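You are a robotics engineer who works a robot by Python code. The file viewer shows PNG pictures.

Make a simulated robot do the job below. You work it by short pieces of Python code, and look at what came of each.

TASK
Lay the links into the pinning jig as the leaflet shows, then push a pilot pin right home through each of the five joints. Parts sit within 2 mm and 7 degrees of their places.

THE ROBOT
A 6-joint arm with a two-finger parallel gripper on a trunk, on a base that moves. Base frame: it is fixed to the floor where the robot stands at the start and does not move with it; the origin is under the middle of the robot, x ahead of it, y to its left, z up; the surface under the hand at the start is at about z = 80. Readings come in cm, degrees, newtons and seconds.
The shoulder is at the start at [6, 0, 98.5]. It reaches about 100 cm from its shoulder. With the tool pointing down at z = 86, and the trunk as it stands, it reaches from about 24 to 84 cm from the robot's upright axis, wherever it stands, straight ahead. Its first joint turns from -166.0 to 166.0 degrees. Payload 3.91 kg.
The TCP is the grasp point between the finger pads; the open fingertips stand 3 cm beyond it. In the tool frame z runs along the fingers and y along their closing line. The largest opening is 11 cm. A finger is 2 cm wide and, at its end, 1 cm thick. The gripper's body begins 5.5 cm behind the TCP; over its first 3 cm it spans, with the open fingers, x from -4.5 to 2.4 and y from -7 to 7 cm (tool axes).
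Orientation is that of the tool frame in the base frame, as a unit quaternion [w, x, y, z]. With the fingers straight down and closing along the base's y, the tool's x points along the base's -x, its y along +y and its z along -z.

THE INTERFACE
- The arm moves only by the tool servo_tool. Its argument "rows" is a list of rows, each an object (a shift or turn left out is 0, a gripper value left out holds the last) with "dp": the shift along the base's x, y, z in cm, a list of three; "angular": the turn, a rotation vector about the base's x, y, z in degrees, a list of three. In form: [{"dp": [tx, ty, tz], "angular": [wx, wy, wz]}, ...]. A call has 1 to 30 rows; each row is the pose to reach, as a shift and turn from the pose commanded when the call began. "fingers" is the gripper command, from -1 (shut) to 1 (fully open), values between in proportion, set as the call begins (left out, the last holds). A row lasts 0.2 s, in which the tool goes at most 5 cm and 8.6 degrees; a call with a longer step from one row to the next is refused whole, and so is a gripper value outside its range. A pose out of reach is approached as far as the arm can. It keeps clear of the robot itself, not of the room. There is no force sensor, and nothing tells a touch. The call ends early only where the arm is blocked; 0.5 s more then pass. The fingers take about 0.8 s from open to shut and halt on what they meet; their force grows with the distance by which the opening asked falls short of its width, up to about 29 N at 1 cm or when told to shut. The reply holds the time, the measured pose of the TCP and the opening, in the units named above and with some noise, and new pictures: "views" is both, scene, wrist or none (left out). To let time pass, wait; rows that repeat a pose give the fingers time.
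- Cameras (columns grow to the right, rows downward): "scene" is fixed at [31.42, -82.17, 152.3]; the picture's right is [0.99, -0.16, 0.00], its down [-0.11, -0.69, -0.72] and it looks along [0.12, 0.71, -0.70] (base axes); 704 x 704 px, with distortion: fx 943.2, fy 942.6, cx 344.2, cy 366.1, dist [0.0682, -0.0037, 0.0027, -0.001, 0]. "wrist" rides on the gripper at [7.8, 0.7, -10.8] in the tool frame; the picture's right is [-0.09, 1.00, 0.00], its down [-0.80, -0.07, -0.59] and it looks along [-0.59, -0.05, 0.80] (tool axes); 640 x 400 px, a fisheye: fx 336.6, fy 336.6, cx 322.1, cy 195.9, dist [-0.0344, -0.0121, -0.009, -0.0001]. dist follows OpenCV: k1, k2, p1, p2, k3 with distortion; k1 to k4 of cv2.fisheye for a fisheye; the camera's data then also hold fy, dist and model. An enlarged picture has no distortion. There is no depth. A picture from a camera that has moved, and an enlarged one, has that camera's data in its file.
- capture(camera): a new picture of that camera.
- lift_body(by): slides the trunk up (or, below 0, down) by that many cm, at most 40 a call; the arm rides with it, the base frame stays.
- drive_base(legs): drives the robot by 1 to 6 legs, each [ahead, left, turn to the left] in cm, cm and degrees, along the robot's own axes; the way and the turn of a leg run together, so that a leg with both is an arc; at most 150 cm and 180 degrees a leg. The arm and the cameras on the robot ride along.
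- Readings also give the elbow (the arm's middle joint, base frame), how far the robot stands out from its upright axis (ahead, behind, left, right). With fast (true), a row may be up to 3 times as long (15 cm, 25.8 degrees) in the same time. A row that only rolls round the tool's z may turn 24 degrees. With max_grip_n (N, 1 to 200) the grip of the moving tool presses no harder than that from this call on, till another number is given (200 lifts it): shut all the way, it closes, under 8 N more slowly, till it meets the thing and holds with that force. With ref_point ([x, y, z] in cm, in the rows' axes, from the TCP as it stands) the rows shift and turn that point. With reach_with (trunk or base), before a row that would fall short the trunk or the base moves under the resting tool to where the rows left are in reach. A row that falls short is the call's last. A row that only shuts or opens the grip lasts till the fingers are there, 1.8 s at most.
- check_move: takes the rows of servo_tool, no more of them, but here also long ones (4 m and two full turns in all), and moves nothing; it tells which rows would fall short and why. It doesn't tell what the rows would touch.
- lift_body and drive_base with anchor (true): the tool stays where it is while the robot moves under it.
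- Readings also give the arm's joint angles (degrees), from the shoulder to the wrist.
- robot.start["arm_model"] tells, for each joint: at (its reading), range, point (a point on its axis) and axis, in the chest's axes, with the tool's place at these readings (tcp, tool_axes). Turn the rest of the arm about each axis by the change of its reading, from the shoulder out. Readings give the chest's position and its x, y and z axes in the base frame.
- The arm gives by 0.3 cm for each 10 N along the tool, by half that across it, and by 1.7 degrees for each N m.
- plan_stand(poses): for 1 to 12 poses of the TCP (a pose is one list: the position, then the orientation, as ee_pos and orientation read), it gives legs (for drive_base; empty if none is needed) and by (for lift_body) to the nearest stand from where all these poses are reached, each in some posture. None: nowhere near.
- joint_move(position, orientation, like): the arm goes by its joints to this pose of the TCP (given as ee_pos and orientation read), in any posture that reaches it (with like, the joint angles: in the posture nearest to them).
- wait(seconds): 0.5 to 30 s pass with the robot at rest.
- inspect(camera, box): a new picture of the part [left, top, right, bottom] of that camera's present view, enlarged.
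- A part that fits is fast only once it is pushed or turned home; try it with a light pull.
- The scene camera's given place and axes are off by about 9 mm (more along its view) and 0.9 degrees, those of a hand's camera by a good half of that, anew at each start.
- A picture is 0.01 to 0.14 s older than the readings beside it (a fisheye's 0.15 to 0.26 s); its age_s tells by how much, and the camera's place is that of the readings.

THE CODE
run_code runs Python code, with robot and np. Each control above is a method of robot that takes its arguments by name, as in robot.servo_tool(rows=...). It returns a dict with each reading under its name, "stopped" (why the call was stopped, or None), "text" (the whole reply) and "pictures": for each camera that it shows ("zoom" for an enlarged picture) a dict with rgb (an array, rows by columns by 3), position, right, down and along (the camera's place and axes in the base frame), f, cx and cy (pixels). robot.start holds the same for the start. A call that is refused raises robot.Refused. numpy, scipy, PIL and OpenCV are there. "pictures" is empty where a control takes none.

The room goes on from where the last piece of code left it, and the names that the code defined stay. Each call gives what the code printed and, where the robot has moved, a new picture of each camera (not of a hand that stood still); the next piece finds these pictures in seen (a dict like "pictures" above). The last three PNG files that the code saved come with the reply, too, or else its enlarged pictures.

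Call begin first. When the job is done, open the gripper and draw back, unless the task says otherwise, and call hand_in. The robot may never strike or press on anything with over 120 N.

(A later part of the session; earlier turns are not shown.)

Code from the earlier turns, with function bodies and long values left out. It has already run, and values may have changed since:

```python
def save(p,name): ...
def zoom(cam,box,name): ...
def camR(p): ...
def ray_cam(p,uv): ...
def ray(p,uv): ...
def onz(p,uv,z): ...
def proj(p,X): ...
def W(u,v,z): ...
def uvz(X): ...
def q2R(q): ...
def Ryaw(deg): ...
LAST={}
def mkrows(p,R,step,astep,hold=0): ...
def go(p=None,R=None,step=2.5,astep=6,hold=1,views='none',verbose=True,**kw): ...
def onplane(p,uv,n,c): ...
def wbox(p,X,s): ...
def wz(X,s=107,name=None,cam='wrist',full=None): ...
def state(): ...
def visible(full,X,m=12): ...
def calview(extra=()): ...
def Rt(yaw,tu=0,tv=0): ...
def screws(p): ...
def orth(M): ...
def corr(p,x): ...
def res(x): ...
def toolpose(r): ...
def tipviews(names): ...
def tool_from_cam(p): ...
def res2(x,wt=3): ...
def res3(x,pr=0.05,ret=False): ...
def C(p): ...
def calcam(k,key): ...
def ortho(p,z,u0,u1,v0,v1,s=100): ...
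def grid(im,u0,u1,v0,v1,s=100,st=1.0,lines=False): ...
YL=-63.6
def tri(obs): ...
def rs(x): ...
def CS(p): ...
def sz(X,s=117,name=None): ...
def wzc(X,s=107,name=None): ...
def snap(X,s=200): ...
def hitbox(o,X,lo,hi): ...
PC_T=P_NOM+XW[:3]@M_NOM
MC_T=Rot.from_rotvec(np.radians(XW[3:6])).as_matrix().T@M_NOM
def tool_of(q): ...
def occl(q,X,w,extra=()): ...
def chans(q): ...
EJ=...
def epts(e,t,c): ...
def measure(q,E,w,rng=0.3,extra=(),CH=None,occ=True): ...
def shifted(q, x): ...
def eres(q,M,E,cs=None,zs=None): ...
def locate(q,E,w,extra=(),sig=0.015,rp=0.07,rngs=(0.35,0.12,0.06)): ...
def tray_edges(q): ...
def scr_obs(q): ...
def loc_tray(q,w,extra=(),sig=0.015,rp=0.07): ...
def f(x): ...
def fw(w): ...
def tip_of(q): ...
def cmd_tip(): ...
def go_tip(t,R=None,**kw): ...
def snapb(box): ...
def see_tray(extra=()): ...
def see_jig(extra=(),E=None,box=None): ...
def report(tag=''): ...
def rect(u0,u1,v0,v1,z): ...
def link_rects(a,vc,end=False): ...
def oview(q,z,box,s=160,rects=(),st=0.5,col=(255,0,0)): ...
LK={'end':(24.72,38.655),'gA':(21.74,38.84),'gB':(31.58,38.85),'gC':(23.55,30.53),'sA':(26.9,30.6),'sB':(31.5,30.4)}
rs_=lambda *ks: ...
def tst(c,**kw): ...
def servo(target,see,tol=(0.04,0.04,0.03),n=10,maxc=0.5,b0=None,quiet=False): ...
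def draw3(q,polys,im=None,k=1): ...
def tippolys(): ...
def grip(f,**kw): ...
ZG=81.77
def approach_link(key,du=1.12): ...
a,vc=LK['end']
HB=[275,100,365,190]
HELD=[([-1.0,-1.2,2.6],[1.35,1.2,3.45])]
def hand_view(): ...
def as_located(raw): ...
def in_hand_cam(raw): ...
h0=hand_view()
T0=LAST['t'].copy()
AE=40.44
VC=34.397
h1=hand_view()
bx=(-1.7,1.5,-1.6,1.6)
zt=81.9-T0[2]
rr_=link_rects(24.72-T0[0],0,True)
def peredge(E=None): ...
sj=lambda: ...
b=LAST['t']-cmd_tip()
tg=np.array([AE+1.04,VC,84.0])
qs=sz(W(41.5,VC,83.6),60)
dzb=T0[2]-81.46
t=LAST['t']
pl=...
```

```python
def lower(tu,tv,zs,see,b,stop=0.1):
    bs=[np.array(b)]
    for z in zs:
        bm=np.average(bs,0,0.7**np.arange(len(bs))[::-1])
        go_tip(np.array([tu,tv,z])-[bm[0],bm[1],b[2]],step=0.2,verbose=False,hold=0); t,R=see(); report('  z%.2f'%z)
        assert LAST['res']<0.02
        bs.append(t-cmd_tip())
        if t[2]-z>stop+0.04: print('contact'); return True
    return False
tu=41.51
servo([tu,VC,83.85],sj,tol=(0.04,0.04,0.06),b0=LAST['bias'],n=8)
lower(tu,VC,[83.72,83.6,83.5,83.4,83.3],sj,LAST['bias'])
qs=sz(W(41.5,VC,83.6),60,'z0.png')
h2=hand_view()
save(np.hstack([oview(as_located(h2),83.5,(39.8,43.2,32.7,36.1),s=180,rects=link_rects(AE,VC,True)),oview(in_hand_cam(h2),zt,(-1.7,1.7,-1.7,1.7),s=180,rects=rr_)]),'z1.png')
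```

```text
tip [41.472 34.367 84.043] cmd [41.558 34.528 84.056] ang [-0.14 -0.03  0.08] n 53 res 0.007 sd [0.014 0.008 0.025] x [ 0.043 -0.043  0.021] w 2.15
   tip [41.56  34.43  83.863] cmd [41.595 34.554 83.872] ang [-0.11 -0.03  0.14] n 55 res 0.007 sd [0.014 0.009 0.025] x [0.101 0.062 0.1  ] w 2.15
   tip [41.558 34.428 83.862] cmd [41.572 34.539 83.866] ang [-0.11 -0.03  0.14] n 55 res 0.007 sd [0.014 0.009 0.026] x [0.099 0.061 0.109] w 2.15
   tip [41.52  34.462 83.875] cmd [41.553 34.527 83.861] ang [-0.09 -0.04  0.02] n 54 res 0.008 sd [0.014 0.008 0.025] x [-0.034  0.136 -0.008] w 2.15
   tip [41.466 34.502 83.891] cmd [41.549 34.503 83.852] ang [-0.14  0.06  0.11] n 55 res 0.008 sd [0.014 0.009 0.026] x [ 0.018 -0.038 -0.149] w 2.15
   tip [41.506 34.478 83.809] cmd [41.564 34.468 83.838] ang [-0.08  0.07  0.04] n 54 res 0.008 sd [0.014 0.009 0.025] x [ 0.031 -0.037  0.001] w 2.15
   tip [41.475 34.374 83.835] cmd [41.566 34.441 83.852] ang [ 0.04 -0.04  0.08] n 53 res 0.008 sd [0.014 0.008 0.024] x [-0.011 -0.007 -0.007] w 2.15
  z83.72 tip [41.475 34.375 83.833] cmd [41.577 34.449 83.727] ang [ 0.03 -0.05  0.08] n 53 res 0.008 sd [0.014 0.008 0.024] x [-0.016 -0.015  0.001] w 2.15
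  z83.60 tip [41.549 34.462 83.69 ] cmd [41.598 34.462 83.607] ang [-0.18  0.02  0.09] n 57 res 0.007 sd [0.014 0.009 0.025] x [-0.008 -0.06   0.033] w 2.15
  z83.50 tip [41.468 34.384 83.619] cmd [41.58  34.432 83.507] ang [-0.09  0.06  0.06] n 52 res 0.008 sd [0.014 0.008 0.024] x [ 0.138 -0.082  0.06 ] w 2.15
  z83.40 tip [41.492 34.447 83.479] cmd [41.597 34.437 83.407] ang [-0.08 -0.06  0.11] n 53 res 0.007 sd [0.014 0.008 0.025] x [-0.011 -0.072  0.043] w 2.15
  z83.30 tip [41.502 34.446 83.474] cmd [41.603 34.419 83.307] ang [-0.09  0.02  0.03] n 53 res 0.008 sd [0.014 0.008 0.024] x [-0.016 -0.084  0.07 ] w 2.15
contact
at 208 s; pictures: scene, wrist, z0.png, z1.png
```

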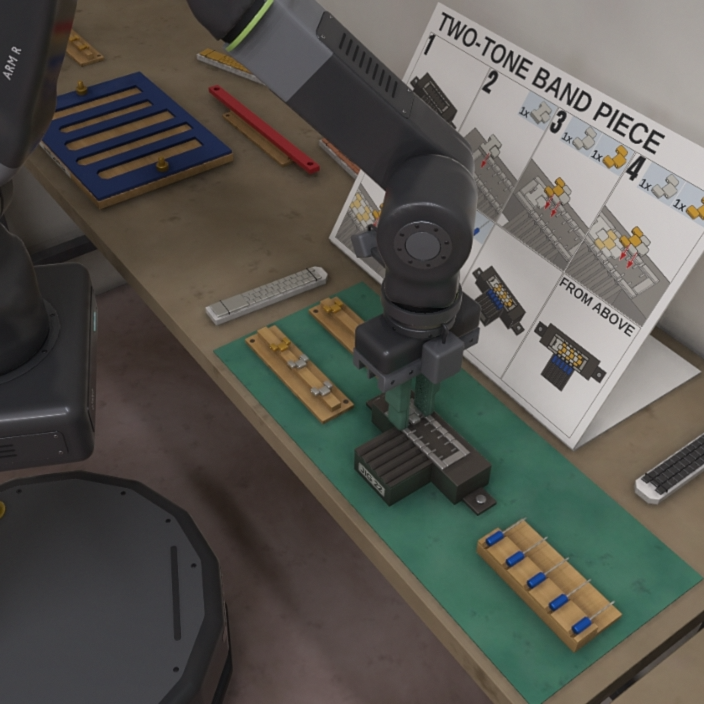

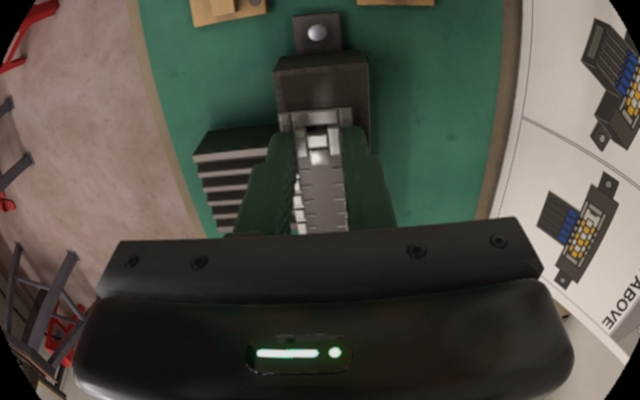

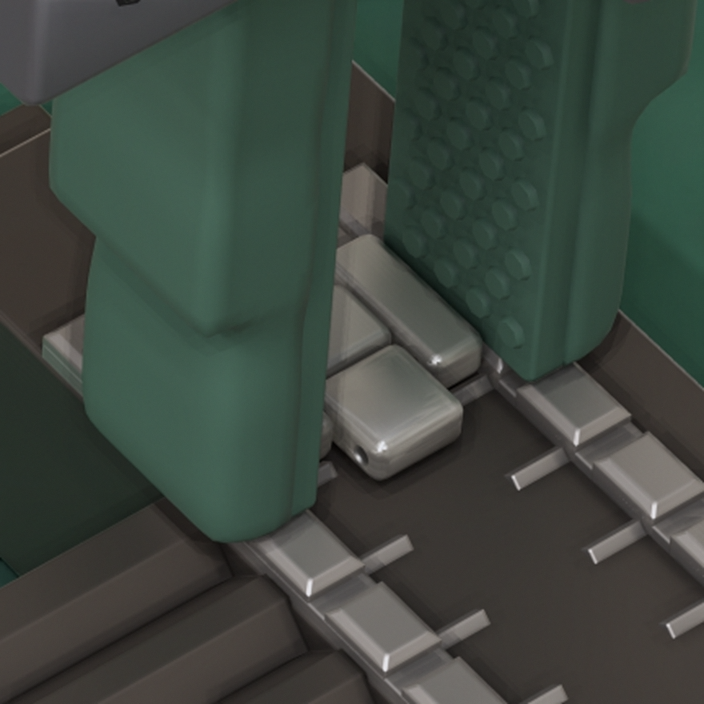

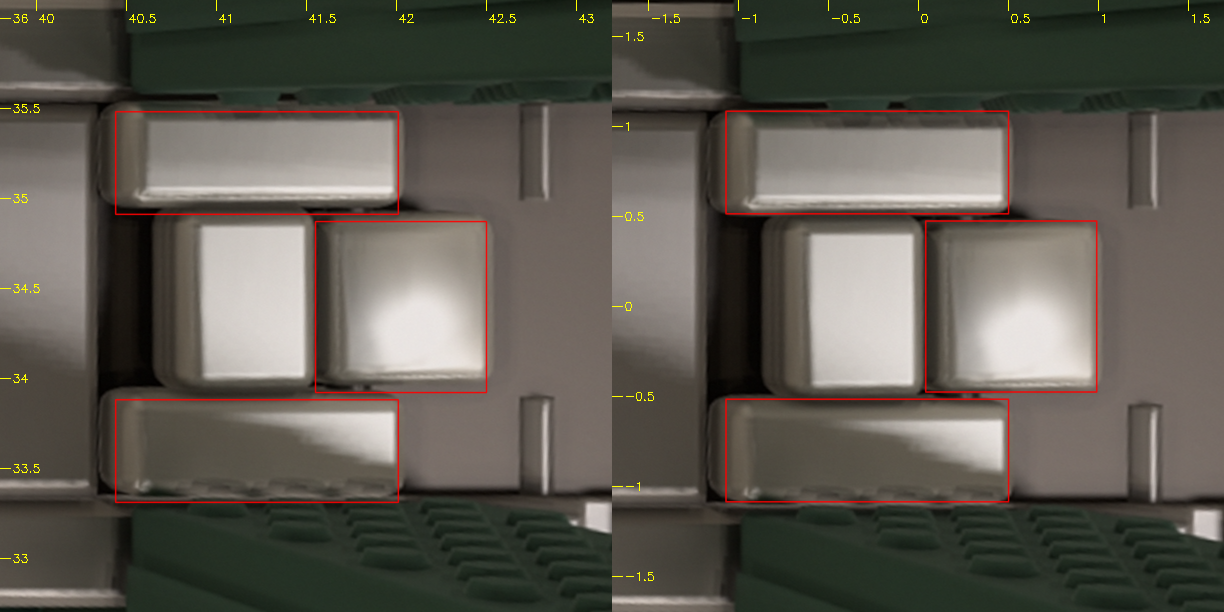

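```python
def release_and_look(uc,names=('z0.png','z1.png'),rects=()):
    go_tip(cmd_tip()+[0,0,0.08],hold=0,verbose=False)
    print('w',grip(fw(2.9)))
    go_tip(cmd_tip()+[0,0,0.6],step=0.3,verbose=False); go_tip(cmd_tip()+[0,0,1.2],step=0.6,verbose=False)
    go_tip([uc+0.3,VC,85.3],fingers=fw(6),max_grip_n=200,hold=3,verbose=False)
    look_jig(uc,names,rects)
def look_jig(uc,names=('z0.png','z1.png'),rects=()):
    see_jig(); report()
    q=as_located(wzc(W(uc-0.7,VC,83.4),110))
    save(oview(q,83.5,(uc-3.4,uc+2,32.4,36.4),s=180,rects=rects),names[0])
    sz(W(uc-0.3,VC,83.4),60,names[1])
release_and_look(41.5,rects=link_rects(AE,VC,True))
```

```text
w 2.99
 tip [41.689 34.44  85.296] cmd [41.8   34.397 85.3  ] ang [-0.12  0.1   0.09] n 100 res 0.005 sd [0.013 0.006 0.023] x [-0.037 -0.033 -0.018] w 6.05
at 212 s; pictures: scene, wrist, z0.png, z1.png
```

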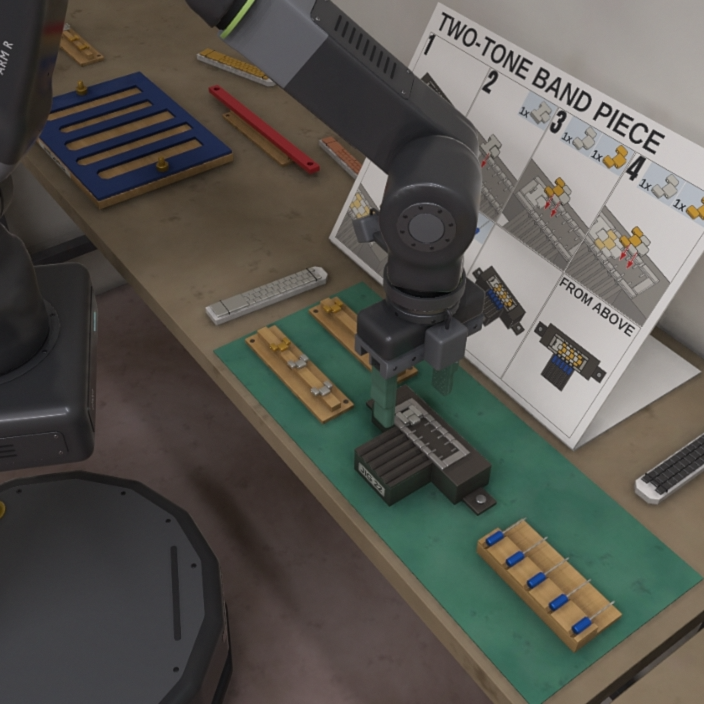

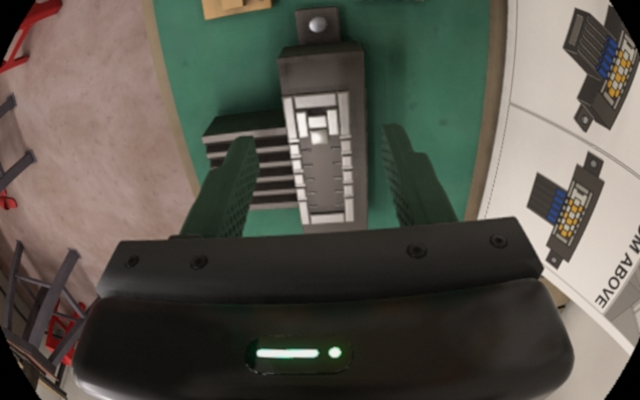

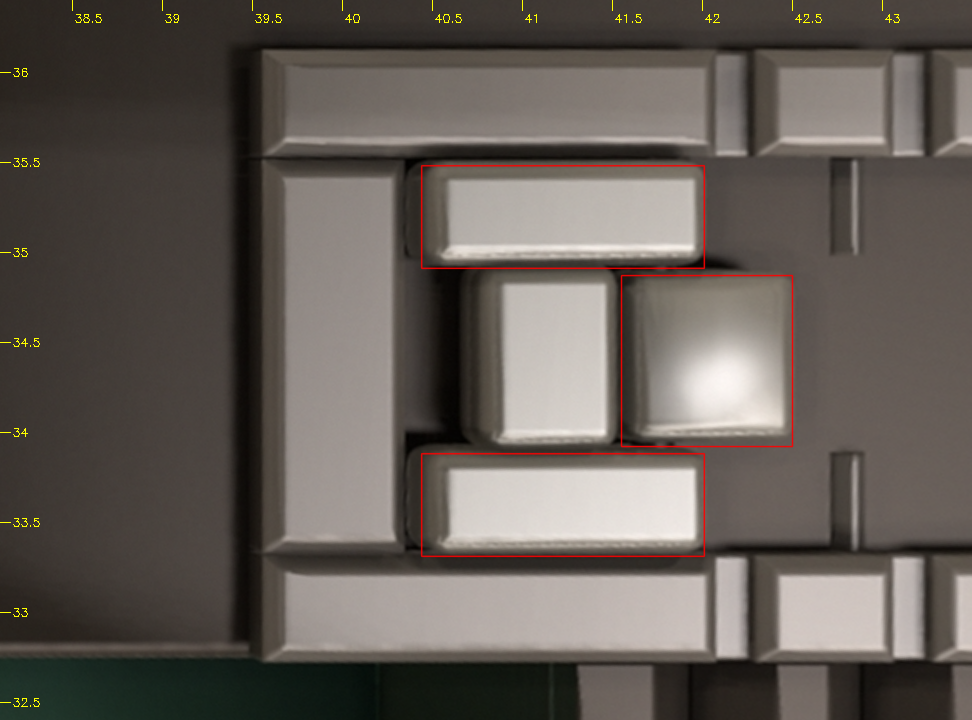

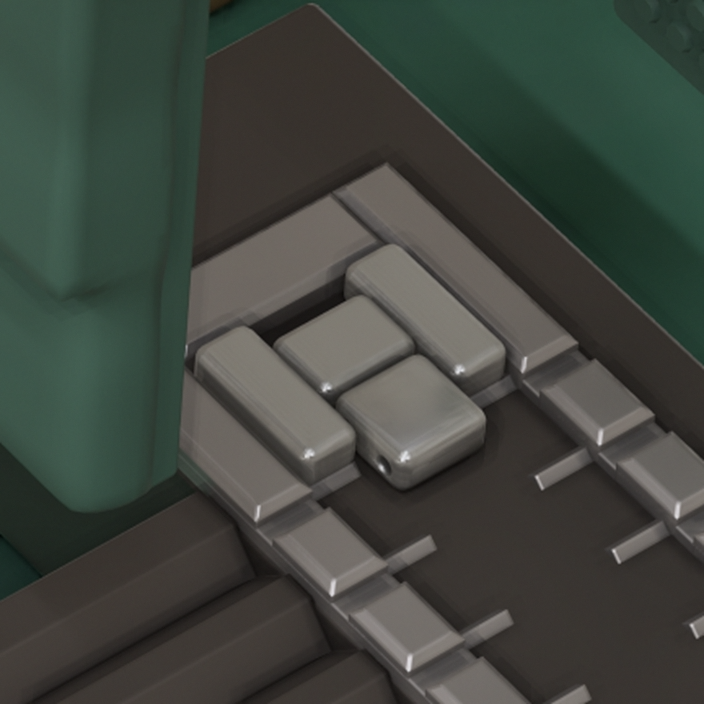

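```python
def scene_overlay(uc,rects,name,z0=83.06,s=60):
    qs=sz(W(uc,VC,83.4),s)
    pl=[(rect(*r,z0+0.47),(255,0,0)) for r in rects]+[(rect(39.615,48.334,32.66,36.137,83.27),(0,0,255))]
    save(draw3(qs,pl,k=1.4),name); return qs
qs=scene_overlay(41.2,link_rects(AE+0.01,VC+0.035,True),'z0.png')
print(uvz(onz(qs,[(310,455),(459,371),(403,457),(327,388)],83.5)))
def pick(key,du=1.15):
    go_tip([*cmd_tip()[:2],max(85.3,cmd_tip()[2])],verbose=False)
    a,vc=LK[key]; go_tip([a+du,vc,85.0],fingers=fw(3.2),verbose=False)
    go_tip([a+du,vc,83.2],step=1.2,verbose=False)
    approach_link(key,du)
    print('w',grip(-1,max_grip_n=10)); see_tray(); report()
    G={'key':key,'T':LAST['t'].copy(),'h0':hand_view()}
    G['zt']=81.9-G['T'][2]; G['rects']=link_rects(a-G['T'][0],0)
    save(oview(in_hand_cam(G['h0']),G['zt'],(-1.7,1.5,-1.6,1.6),s=200,rects=G['rects']),'z1.png')
    sz(W(a+1,vc,81.9),60,'z2.png')
    return G
G=pick('gC')
```

```text
[[41.99  33.356 83.5  ]
 [41.978 34.956 83.5  ]
 [42.455 33.969 83.5  ]
 [41.487 33.94  83.5  ]]
t=216.9 uvz [24.49  30.736 86.22 ] err [-0.18   0.151  0.02 ] aerr [-0.06   0.097  0.002] w 3.25 stop None
w 3.25
t=218.3 uvz [24.518 30.544 85.69 ] err [-0.152 -0.041  0.12 ] aerr [-0.121  0.195  0.002] w 3.25 stop None
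 tip [24.539 30.625 82.608] cmd [24.67  30.585 82.57 ] ang [-0.13  0.07  0.1 ] n 46 res 0.005 sd [0.007 0.006 0.014] x [ 0.074 -0.012  0.027] w 3.25
   tip [24.702 30.456 81.814] cmd [24.801 30.545 81.732] ang [-0.06  0.15  0.12] n 43 res 0.004 sd [0.007 0.005 0.014] x [ 0.059 -0.085  0.147] w 3.25
   tip [24.657 30.56  81.778] cmd [24.783 30.621 81.707] ang [-0.08  0.12  0.14] n 42 res 0.004 sd [0.007 0.006 0.014] x [-0.057 -0.021 -0.044] w 3.25
w 2.16
 tip [24.693 30.57  81.737] cmd [24.783 30.621 81.707] ang [-0.02  0.13  0.09] n 40 res 0.005 sd [0.007 0.006 0.015] x [0.057 0.021 0.139] w 2.16
at 224 s; pictures: scene, wrist, z0.png, z1.png, z2.png
```

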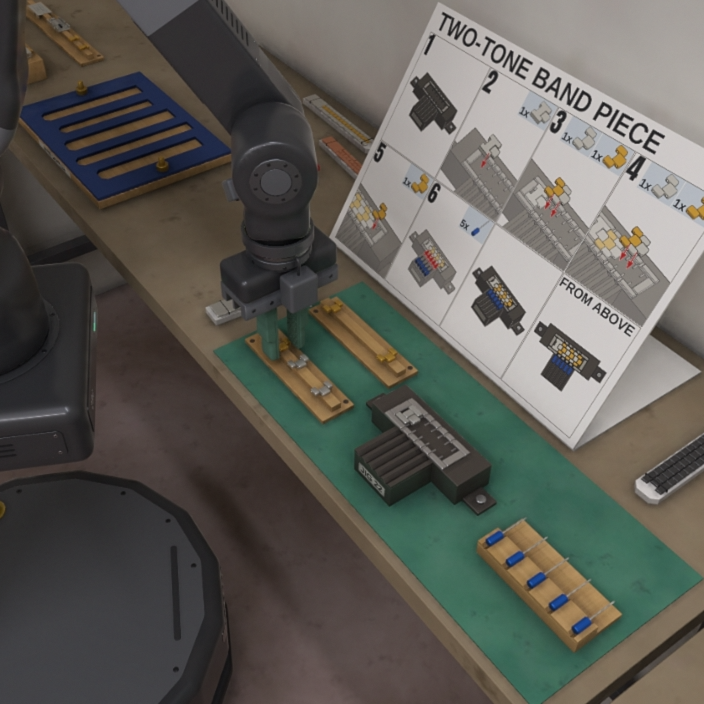

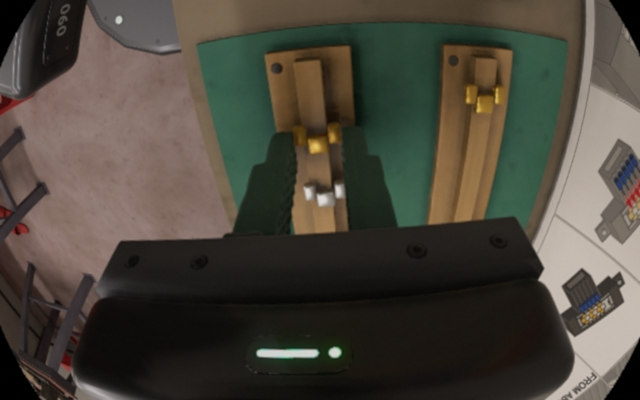

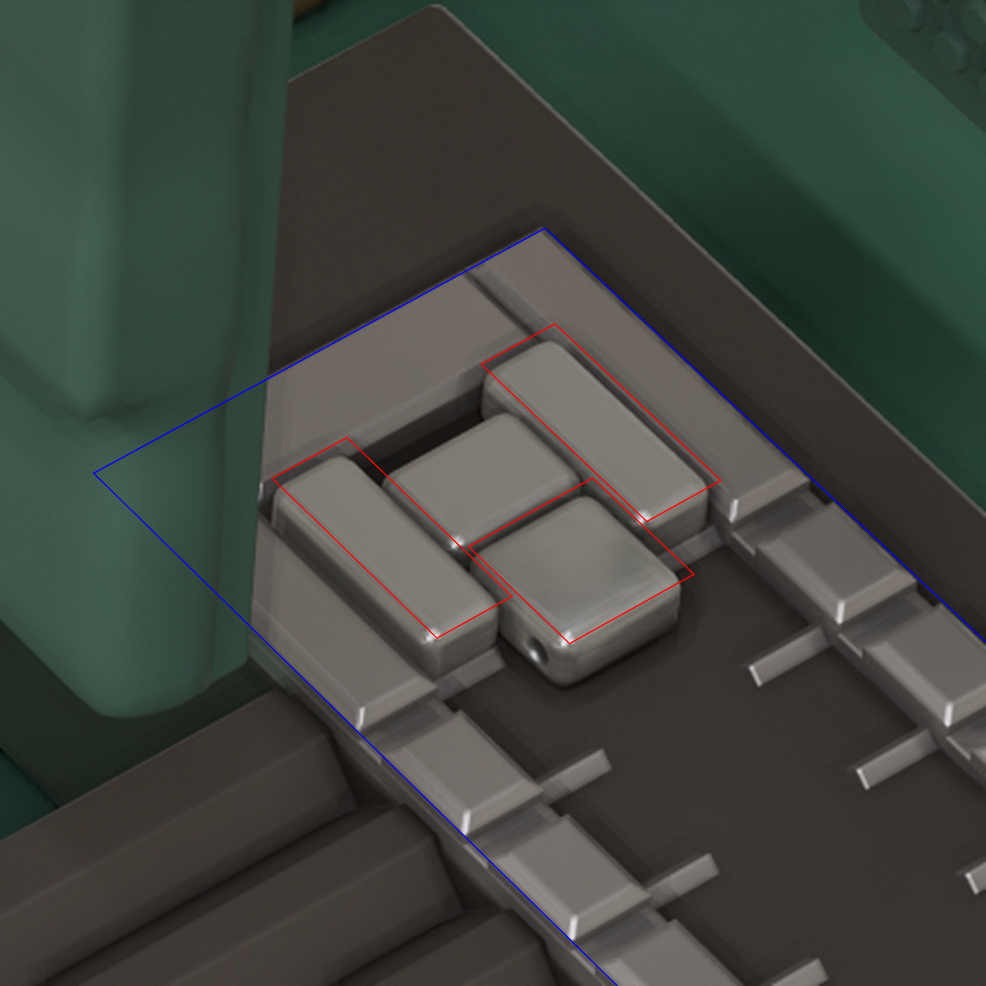

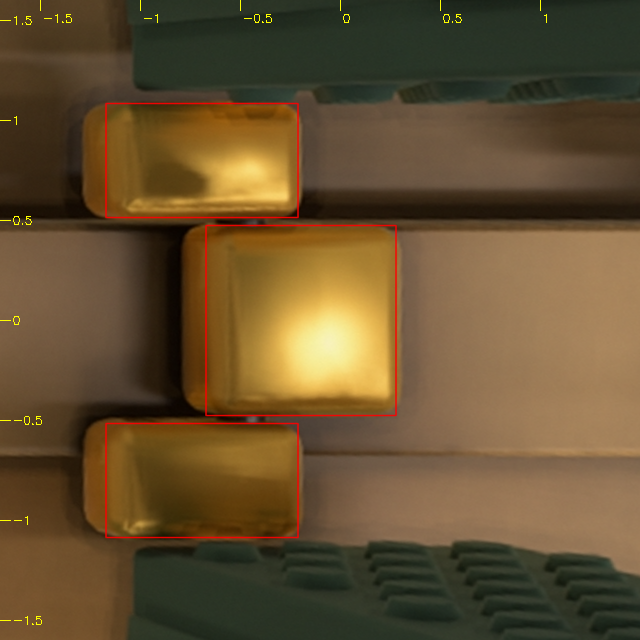

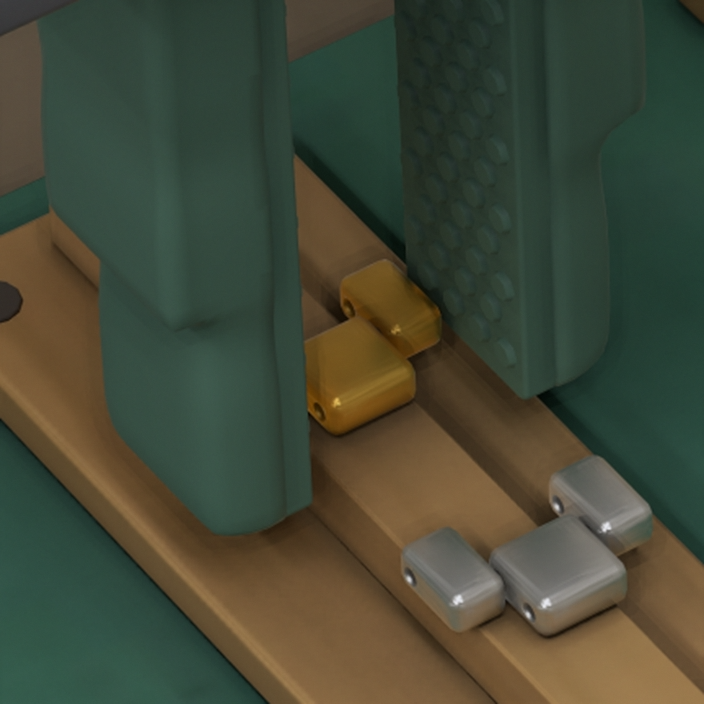

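```python
A0=42.045
PL=[(AE+0.01,VC+0.035,True)]
def placed_rects(): return [r for p in PL for r in link_rects(*p)]
def carry(G,k,dv=0.0,du=0.0):
    go_tip(cmd_tip()+[0,0,0.8],step=0.2,verbose=False); go_tip([cmd_tip()[0],cmd_tip()[1],85.5],step=0.8,verbose=False)
    G['k']=k; G['tu']=A0+k-G['rects'][0][0]-0.02+du; G['tv']=VC+dv
    G['zc']=83.475; G['zen']=83.53+0.105+(G['T'][2]-81.59)
    tg=np.array([G['tu'],G['tv'],G['zen']+0.2])
    go_tip([tg[0],tg[1],85.5],step=1.5,verbose=False); go_tip(tg+[0,0,0.6],step=0.4,verbose=False)
    sj(); report(); b=LAST['t']-cmd_tip(); assert np.abs(b).max()<0.4 and LAST['res']<0.015
    go_tip(tg-b,step=0.3,hold=0,verbose=False); servo(tg,sj,tol=(0.04,0.04,0.07),b0=b,n=8)
    show_held(G)
def show_held(G,z=None):
    h=hand_view(); a=A0+G['k']; z=LAST['t'][2]+G['zt']
    save(np.hstack([oview(as_located(h),z,(a-0.9,a+2.3,32.8,36.0),s=190,rects=link_rects(a,G['tv'])),oview(in_hand_cam(h),G['zt'],(-1.7,1.5,-1.6,1.6),s=190,rects=G['rects'])]),'z1.png')
    sz(W(a+0.7,VC,83.6),60,'z0.png')
carry(G,0,dv=0.015,du=0.01)
```

```text
tip [42.998 34.263 84.586] cmd [43.208 34.412 84.582] ang [-0.01  0.04  0.03] n 98 res 0.004 sd [0.01  0.007 0.02 ] x [ 0.044 -0.013 -0.025] w 2.16
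   tip [43.237 34.526 83.936] cmd [43.417 34.561 83.978] ang [-0.06  0.06  0.15] n 98 res 0.004 sd [0.01  0.007 0.02 ] x [ 0.024  0.032 -0.025] w 2.16
   tip [43.286 34.502 84.059] cmd [43.4   34.493 84.005] ang [-0.05  0.05  0.03] n 105 res 0.004 sd [0.01  0.007 0.018] x [ 0.034 -0.03   0.118] w 2.16
   tip [43.244 34.345 83.969] cmd [43.364 34.452 83.969] ang [-0.03  0.08  0.08] n 98 res 0.004 sd [0.01  0.007 0.018] x [ 0.011  0.004 -0.038] w 2.16
   tip [43.261 34.462 83.966] cmd [43.349 34.479 83.975] ang [-0.05 -0.    0.08] n 102 res 0.004 sd [0.01  0.007 0.018] x [ 0.065  0.061 -0.003] w 2.16
   tip [43.262 34.462 83.97 ] cmd [43.33  34.461 83.98 ] ang [-0.05 -0.01  0.09] n 103 res 0.004 sd [0.01  0.007 0.018] x [0.065 0.061 0.001] w 2.16
   tip [43.161 34.466 83.992] cmd [43.312 34.444 83.984] ang [0.03 0.07 0.1 ] n 97 res 0.004 sd [0.01  0.007 0.02 ] x [-0.04  -0.055 -0.104] w 2.16
   tip [43.161 34.465 83.992] cmd [43.327 34.426 83.981] ang [0.03 0.07 0.1 ] n 97 res 0.004 sd [0.01  0.007 0.02 ] x [-0.036 -0.047 -0.104] w 2.16
   tip [43.202 34.442 83.997] cmd [43.341 34.409 83.978] ang [0.02 0.08 0.1 ] n 102 res 0.004 sd [0.01  0.007 0.018] x [-0.03  -0.052 -0.109] w 2.16
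at 239 s; pictures: scene, wrist, z1.png, z0.png
```

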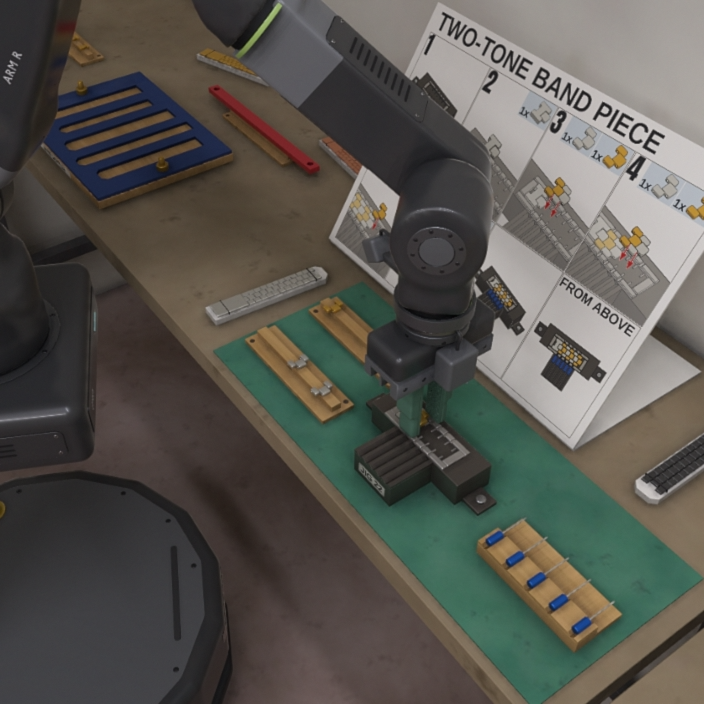

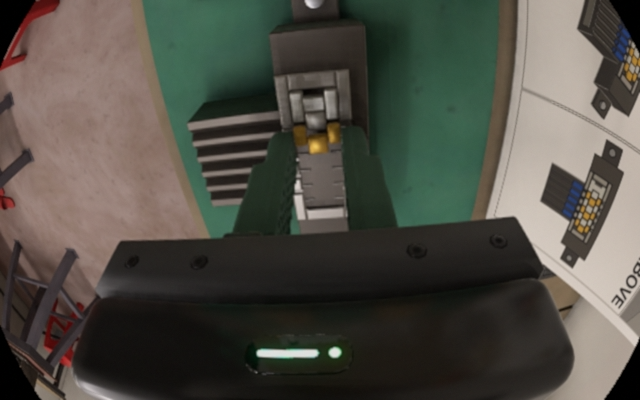

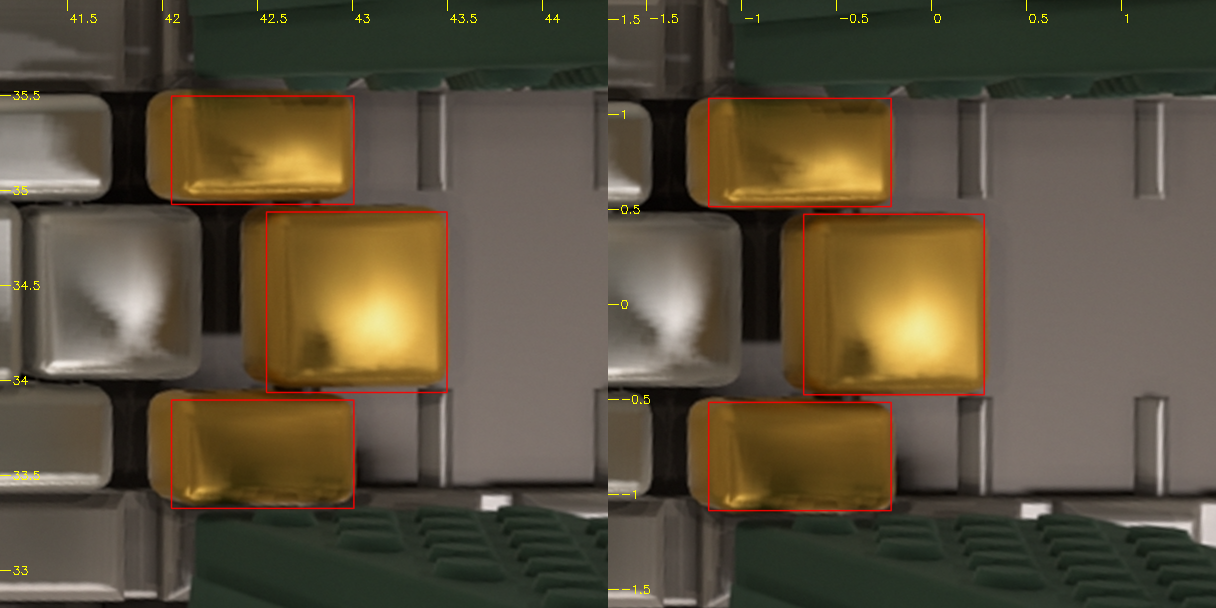

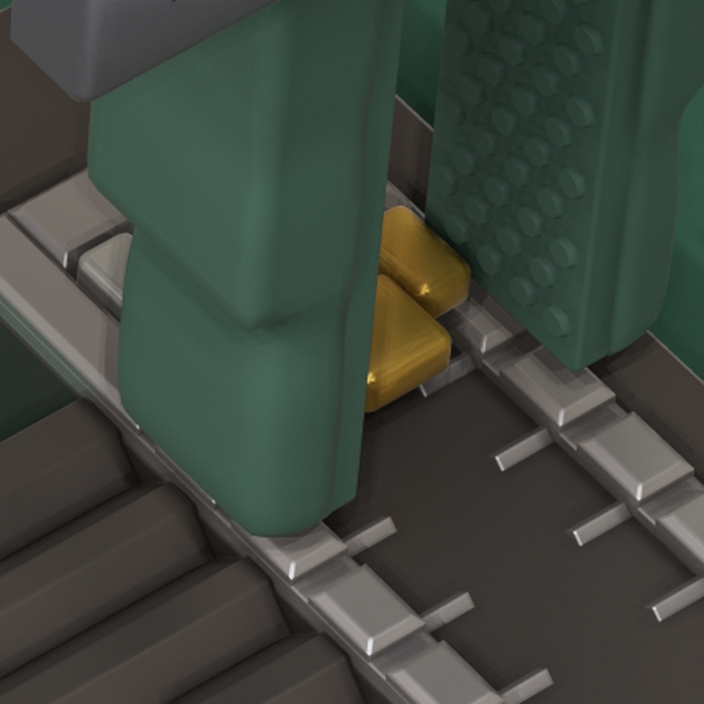

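```python
def lower(tu,tv,zs,see,b):
    bs=[np.array(b)]; lag=0
    for z in zs:
        bm=np.average(bs,0,0.7**np.arange(len(bs))[::-1])
        go_tip(np.array([tu,tv,z])-[bm[0],bm[1],b[2]],step=0.2,verbose=False,hold=0); t,R=see(); report('  z%.2f'%z)
        assert LAST['res']<0.02
        bs.append(t-cmd_tip())
        if t[2]<83.495 and z<83.45: print('on the walls'); return True
        if t[2]-z>0.2: print('held up early'); return False
    return False
ok=lower(G['tu']+0.015,G['tv'],[83.87,83.76,83.66,83.56,83.46,83.38,83.3],sj,LAST['bias']); show_held(G)
```

```text
z83.87 tip [43.245 34.422 83.904] cmd [43.358 34.4   83.861] ang [-0.07  0.19  0.07] n 97 res 0.003 sd [0.01  0.007 0.02 ] x [ 0.006 -0.046 -0.197] w 2.16
  z83.76 tip [43.192 34.362 83.726] cmd [43.345 34.394 83.751] ang [0.   0.12 0.06] n 95 res 0.004 sd [0.01  0.007 0.02 ] x [-0.033  0.007 -0.034] w 2.16
  z83.66 tip [43.185 34.38  83.651] cmd [43.359 34.417 83.651] ang [0.03 0.08 0.09] n 96 res 0.004 sd [0.01  0.007 0.02 ] x [ 0.07   0.008 -0.054] w 2.16
  z83.56 tip [43.148 34.418 83.559] cmd [43.374 34.429 83.551] ang [-0.06  0.14  0.04] n 96 res 0.004 sd [0.01  0.007 0.02 ] x [0.161 0.124 0.011] w 2.16
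  z83.46 tip [43.239 34.477 83.47 ] cmd [43.401 34.427 83.451] ang [-0.08  0.04  0.08] n 98 res 0.004 sd [0.01  0.007 0.02 ] x [0.029 0.096 0.028] w 2.16
  z83.38 tip [43.24  34.476 83.471] cmd [43.396 34.405 83.371] ang [-0.07  0.04  0.08] n 99 res 0.004 sd [0.01  0.007 0.019] x [0.028 0.094 0.028] w 2.16
on the walls
at 245 s; pictures: scene, wrist, z1.png, z0.png
```

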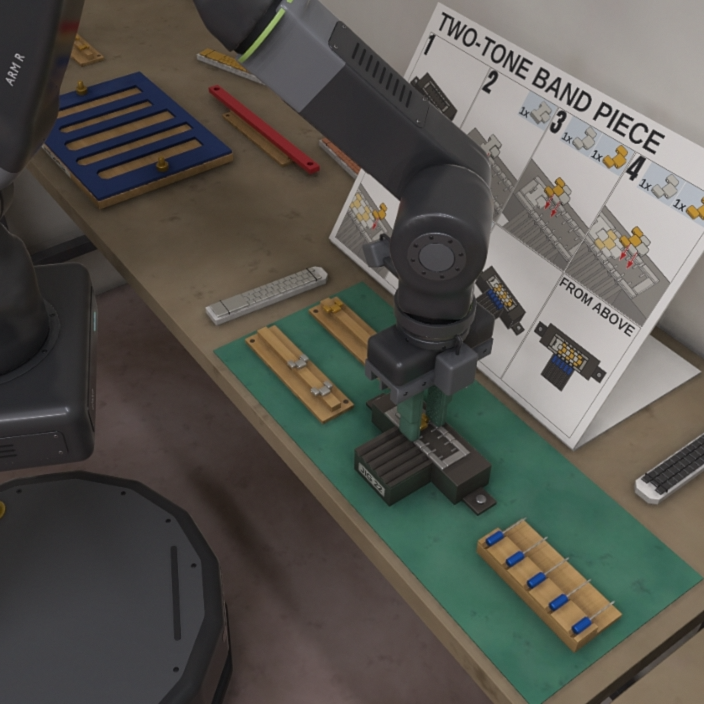

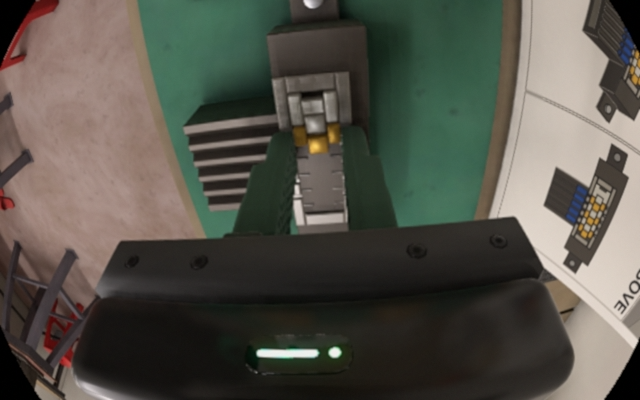

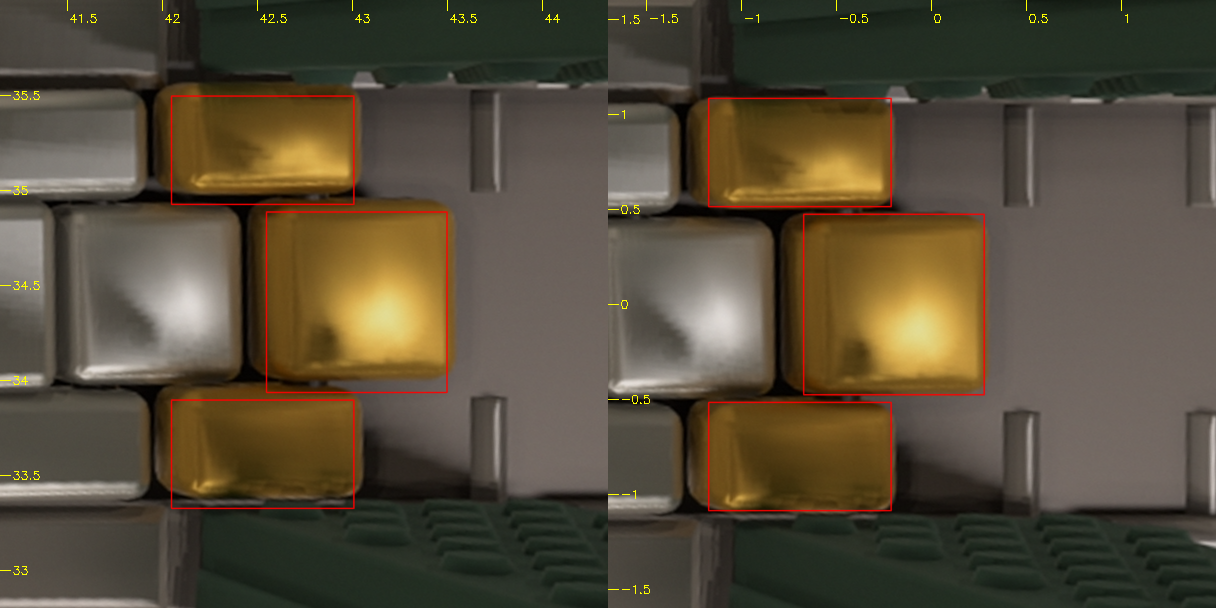

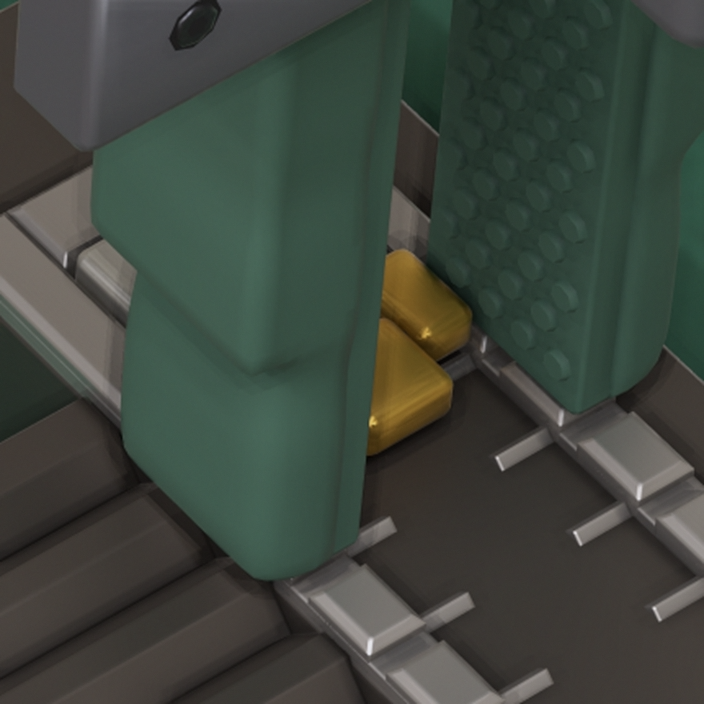

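```python
def centre_low(G,n=4):
    for i in range(n):
        e=np.array([G['tu']+0.01,G['tv'],83.48])-LAST['t']
        if abs(e[0])<0.045 and abs(e[1])<0.045 and LAST['t'][2]<83.52: break
        c=cmd_tip(); c[:2]+=0.5*e[:2]; c[2]=83.48-np.clip(LAST['bias'][2],-0.2,0.2)-0.01
        go_tip(c,hold=0,verbose=False); sj(); report('  centre')
def release_and_look(uc,names=('z0.png','z1.png'),rects=()):
    c=cmd_tip(); c[2]=max(c[2],83.45-LAST['bias'][2]); go_tip(c,hold=0,verbose=False)
    print('w',grip(fw(2.9)))
    go_tip(cmd_tip()+[0,0,0.6],step=0.3,verbose=False); go_tip(cmd_tip()+[0,0,1.2],step=0.6,verbose=False)
    go_tip([uc+0.3,VC,86.3],fingers=fw(7),max_grip_n=200,hold=3,verbose=False)
    look_jig(uc,names,rects)
def look_jig(uc,names=('z0.png','z1.png'),rects=()):
    see_jig(); report()
    q=as_located(wzc(W(uc-0.7,VC,83.4),110))
    save(oview(q,83.5,(uc-3.4,uc+2,32.4,36.4),s=180,rects=rects),names[0])
    scene_overlay(uc-0.6,rects,names[1])
centre_low(G)
release_and_look(G['tu'],rects=link_rects(A0,VC+0.02))
```

```text
centre tip [43.24  34.476 83.471] cmd [43.385 34.373 83.461] ang [-0.07  0.04  0.08] n 99 res 0.004 sd [0.01  0.007 0.019] x [0.029 0.095 0.029] w 2.16
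  centre tip [43.283 34.435 83.491] cmd [43.373 34.341 83.461] ang [0.07 0.06 0.12] n 99 res 0.004 sd [0.01  0.007 0.019] x [-0.065  0.083  0.083] w 2.16
  centre tip [43.267 34.364 83.499] cmd [43.341 34.33  83.461] ang [0.02 0.05 0.08] n 96 res 0.003 sd [0.01  0.007 0.019] x [ 0.05  -0.012 -0.021] w 2.16
  centre tip [43.223 34.401 83.504] cmd [43.316 34.354 83.461] ang [-0.12  0.1   0.08] n 96 res 0.004 sd [0.01  0.007 0.02 ] x [-0.001  0.023 -0.012] w 2.16
w 2.86
 tip [43.415 34.527 86.459] cmd [43.508 34.397 86.3  ] ang [-0.13  0.25  0.12] n 152 res 0.003 sd [0.009 0.006 0.019] x [ 0.005 -0.086 -0.063] w 7.0
at 253 s; pictures: scene, wrist, z0.png, z1.png
```

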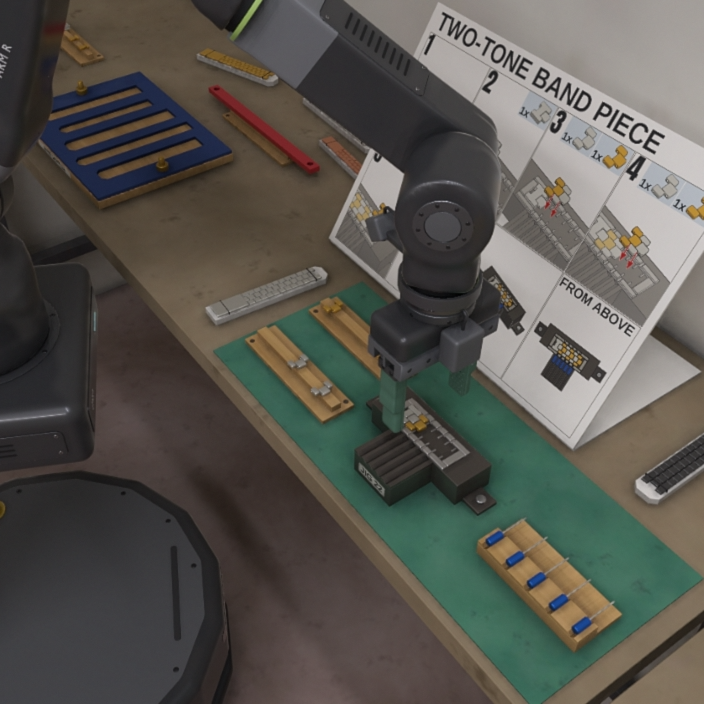

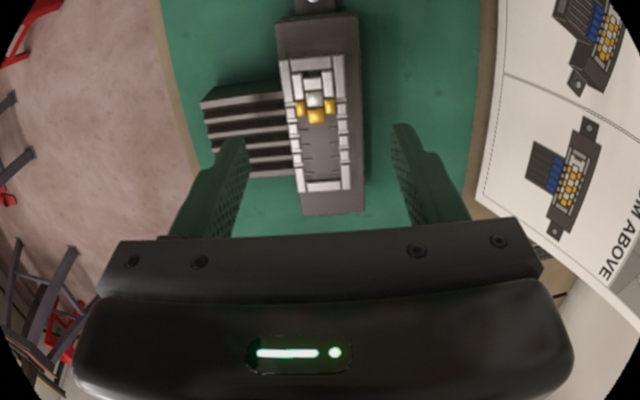

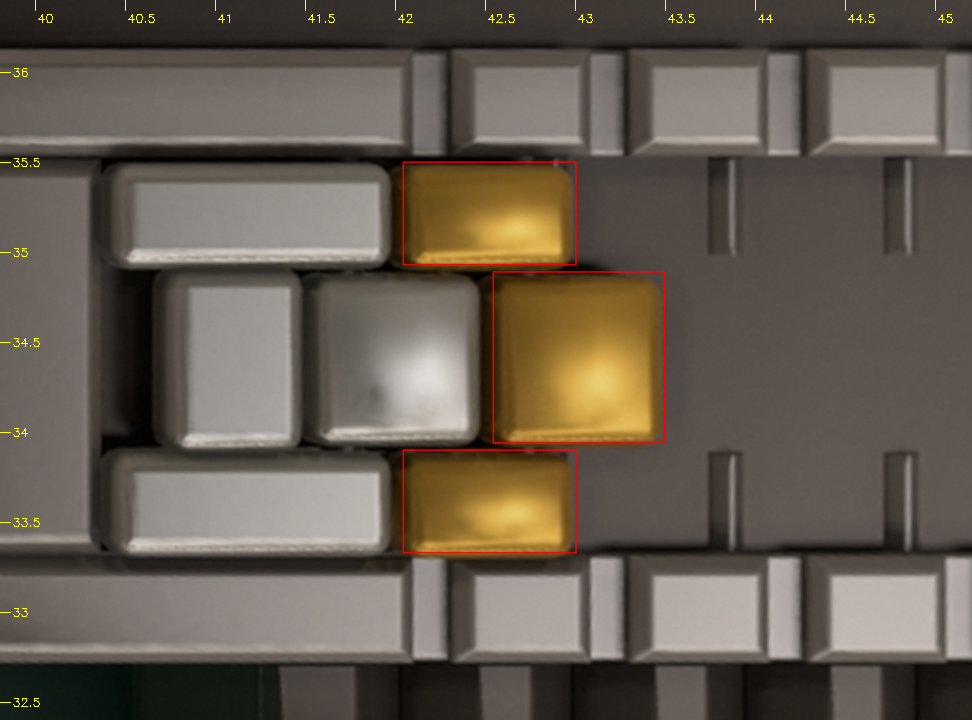

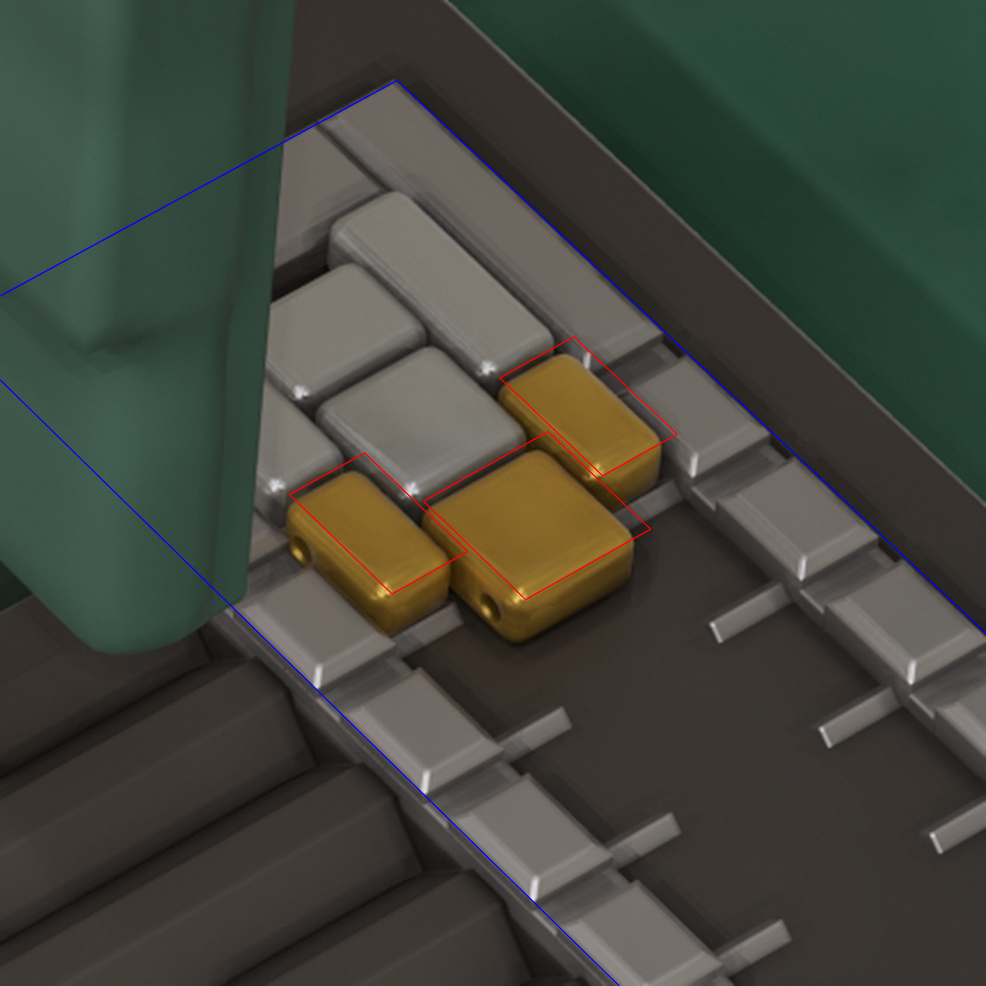

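```python
ZG=81.79
G=pick('sA')
print(G['T'])
```

```text
t=257.8 uvz [27.974 30.804 86.44 ] err [0.014 0.129 0.24 ] aerr [-0.121  0.195  0.16 ] w 3.2 stop None
w 3.2
t=259.2 uvz [27.89  30.522 85.68 ] err [-0.07  -0.153  0.09 ] aerr [-0.181  0.292  0.16 ] w 3.2 stop None
 tip [27.841 30.667 82.779] cmd [27.96  30.675 82.59 ] ang [-0.11  0.05  0.18] n 67 res 0.006 sd [0.006 0.006 0.014] x [-0.077 -0.088 -0.046] w 3.2
   tip [28.008 30.655 81.786] cmd [28.079 30.683 81.601] ang [-0.07  0.16  0.16] n 66 res 0.004 sd [0.009 0.007 0.016] x [-0.135  0.005  0.042] w 3.2
w 2.17
 tip [27.934 30.656 81.788] cmd [28.079 30.683 81.601] ang [0.08 0.05 0.16] n 58 res 0.004 sd [0.01  0.008 0.017] x [0.087 0.037 0.049] w 2.17
[27.934 30.656 81.788]
at 263 s; pictures: scene, wrist, z1.png, z2.png
```

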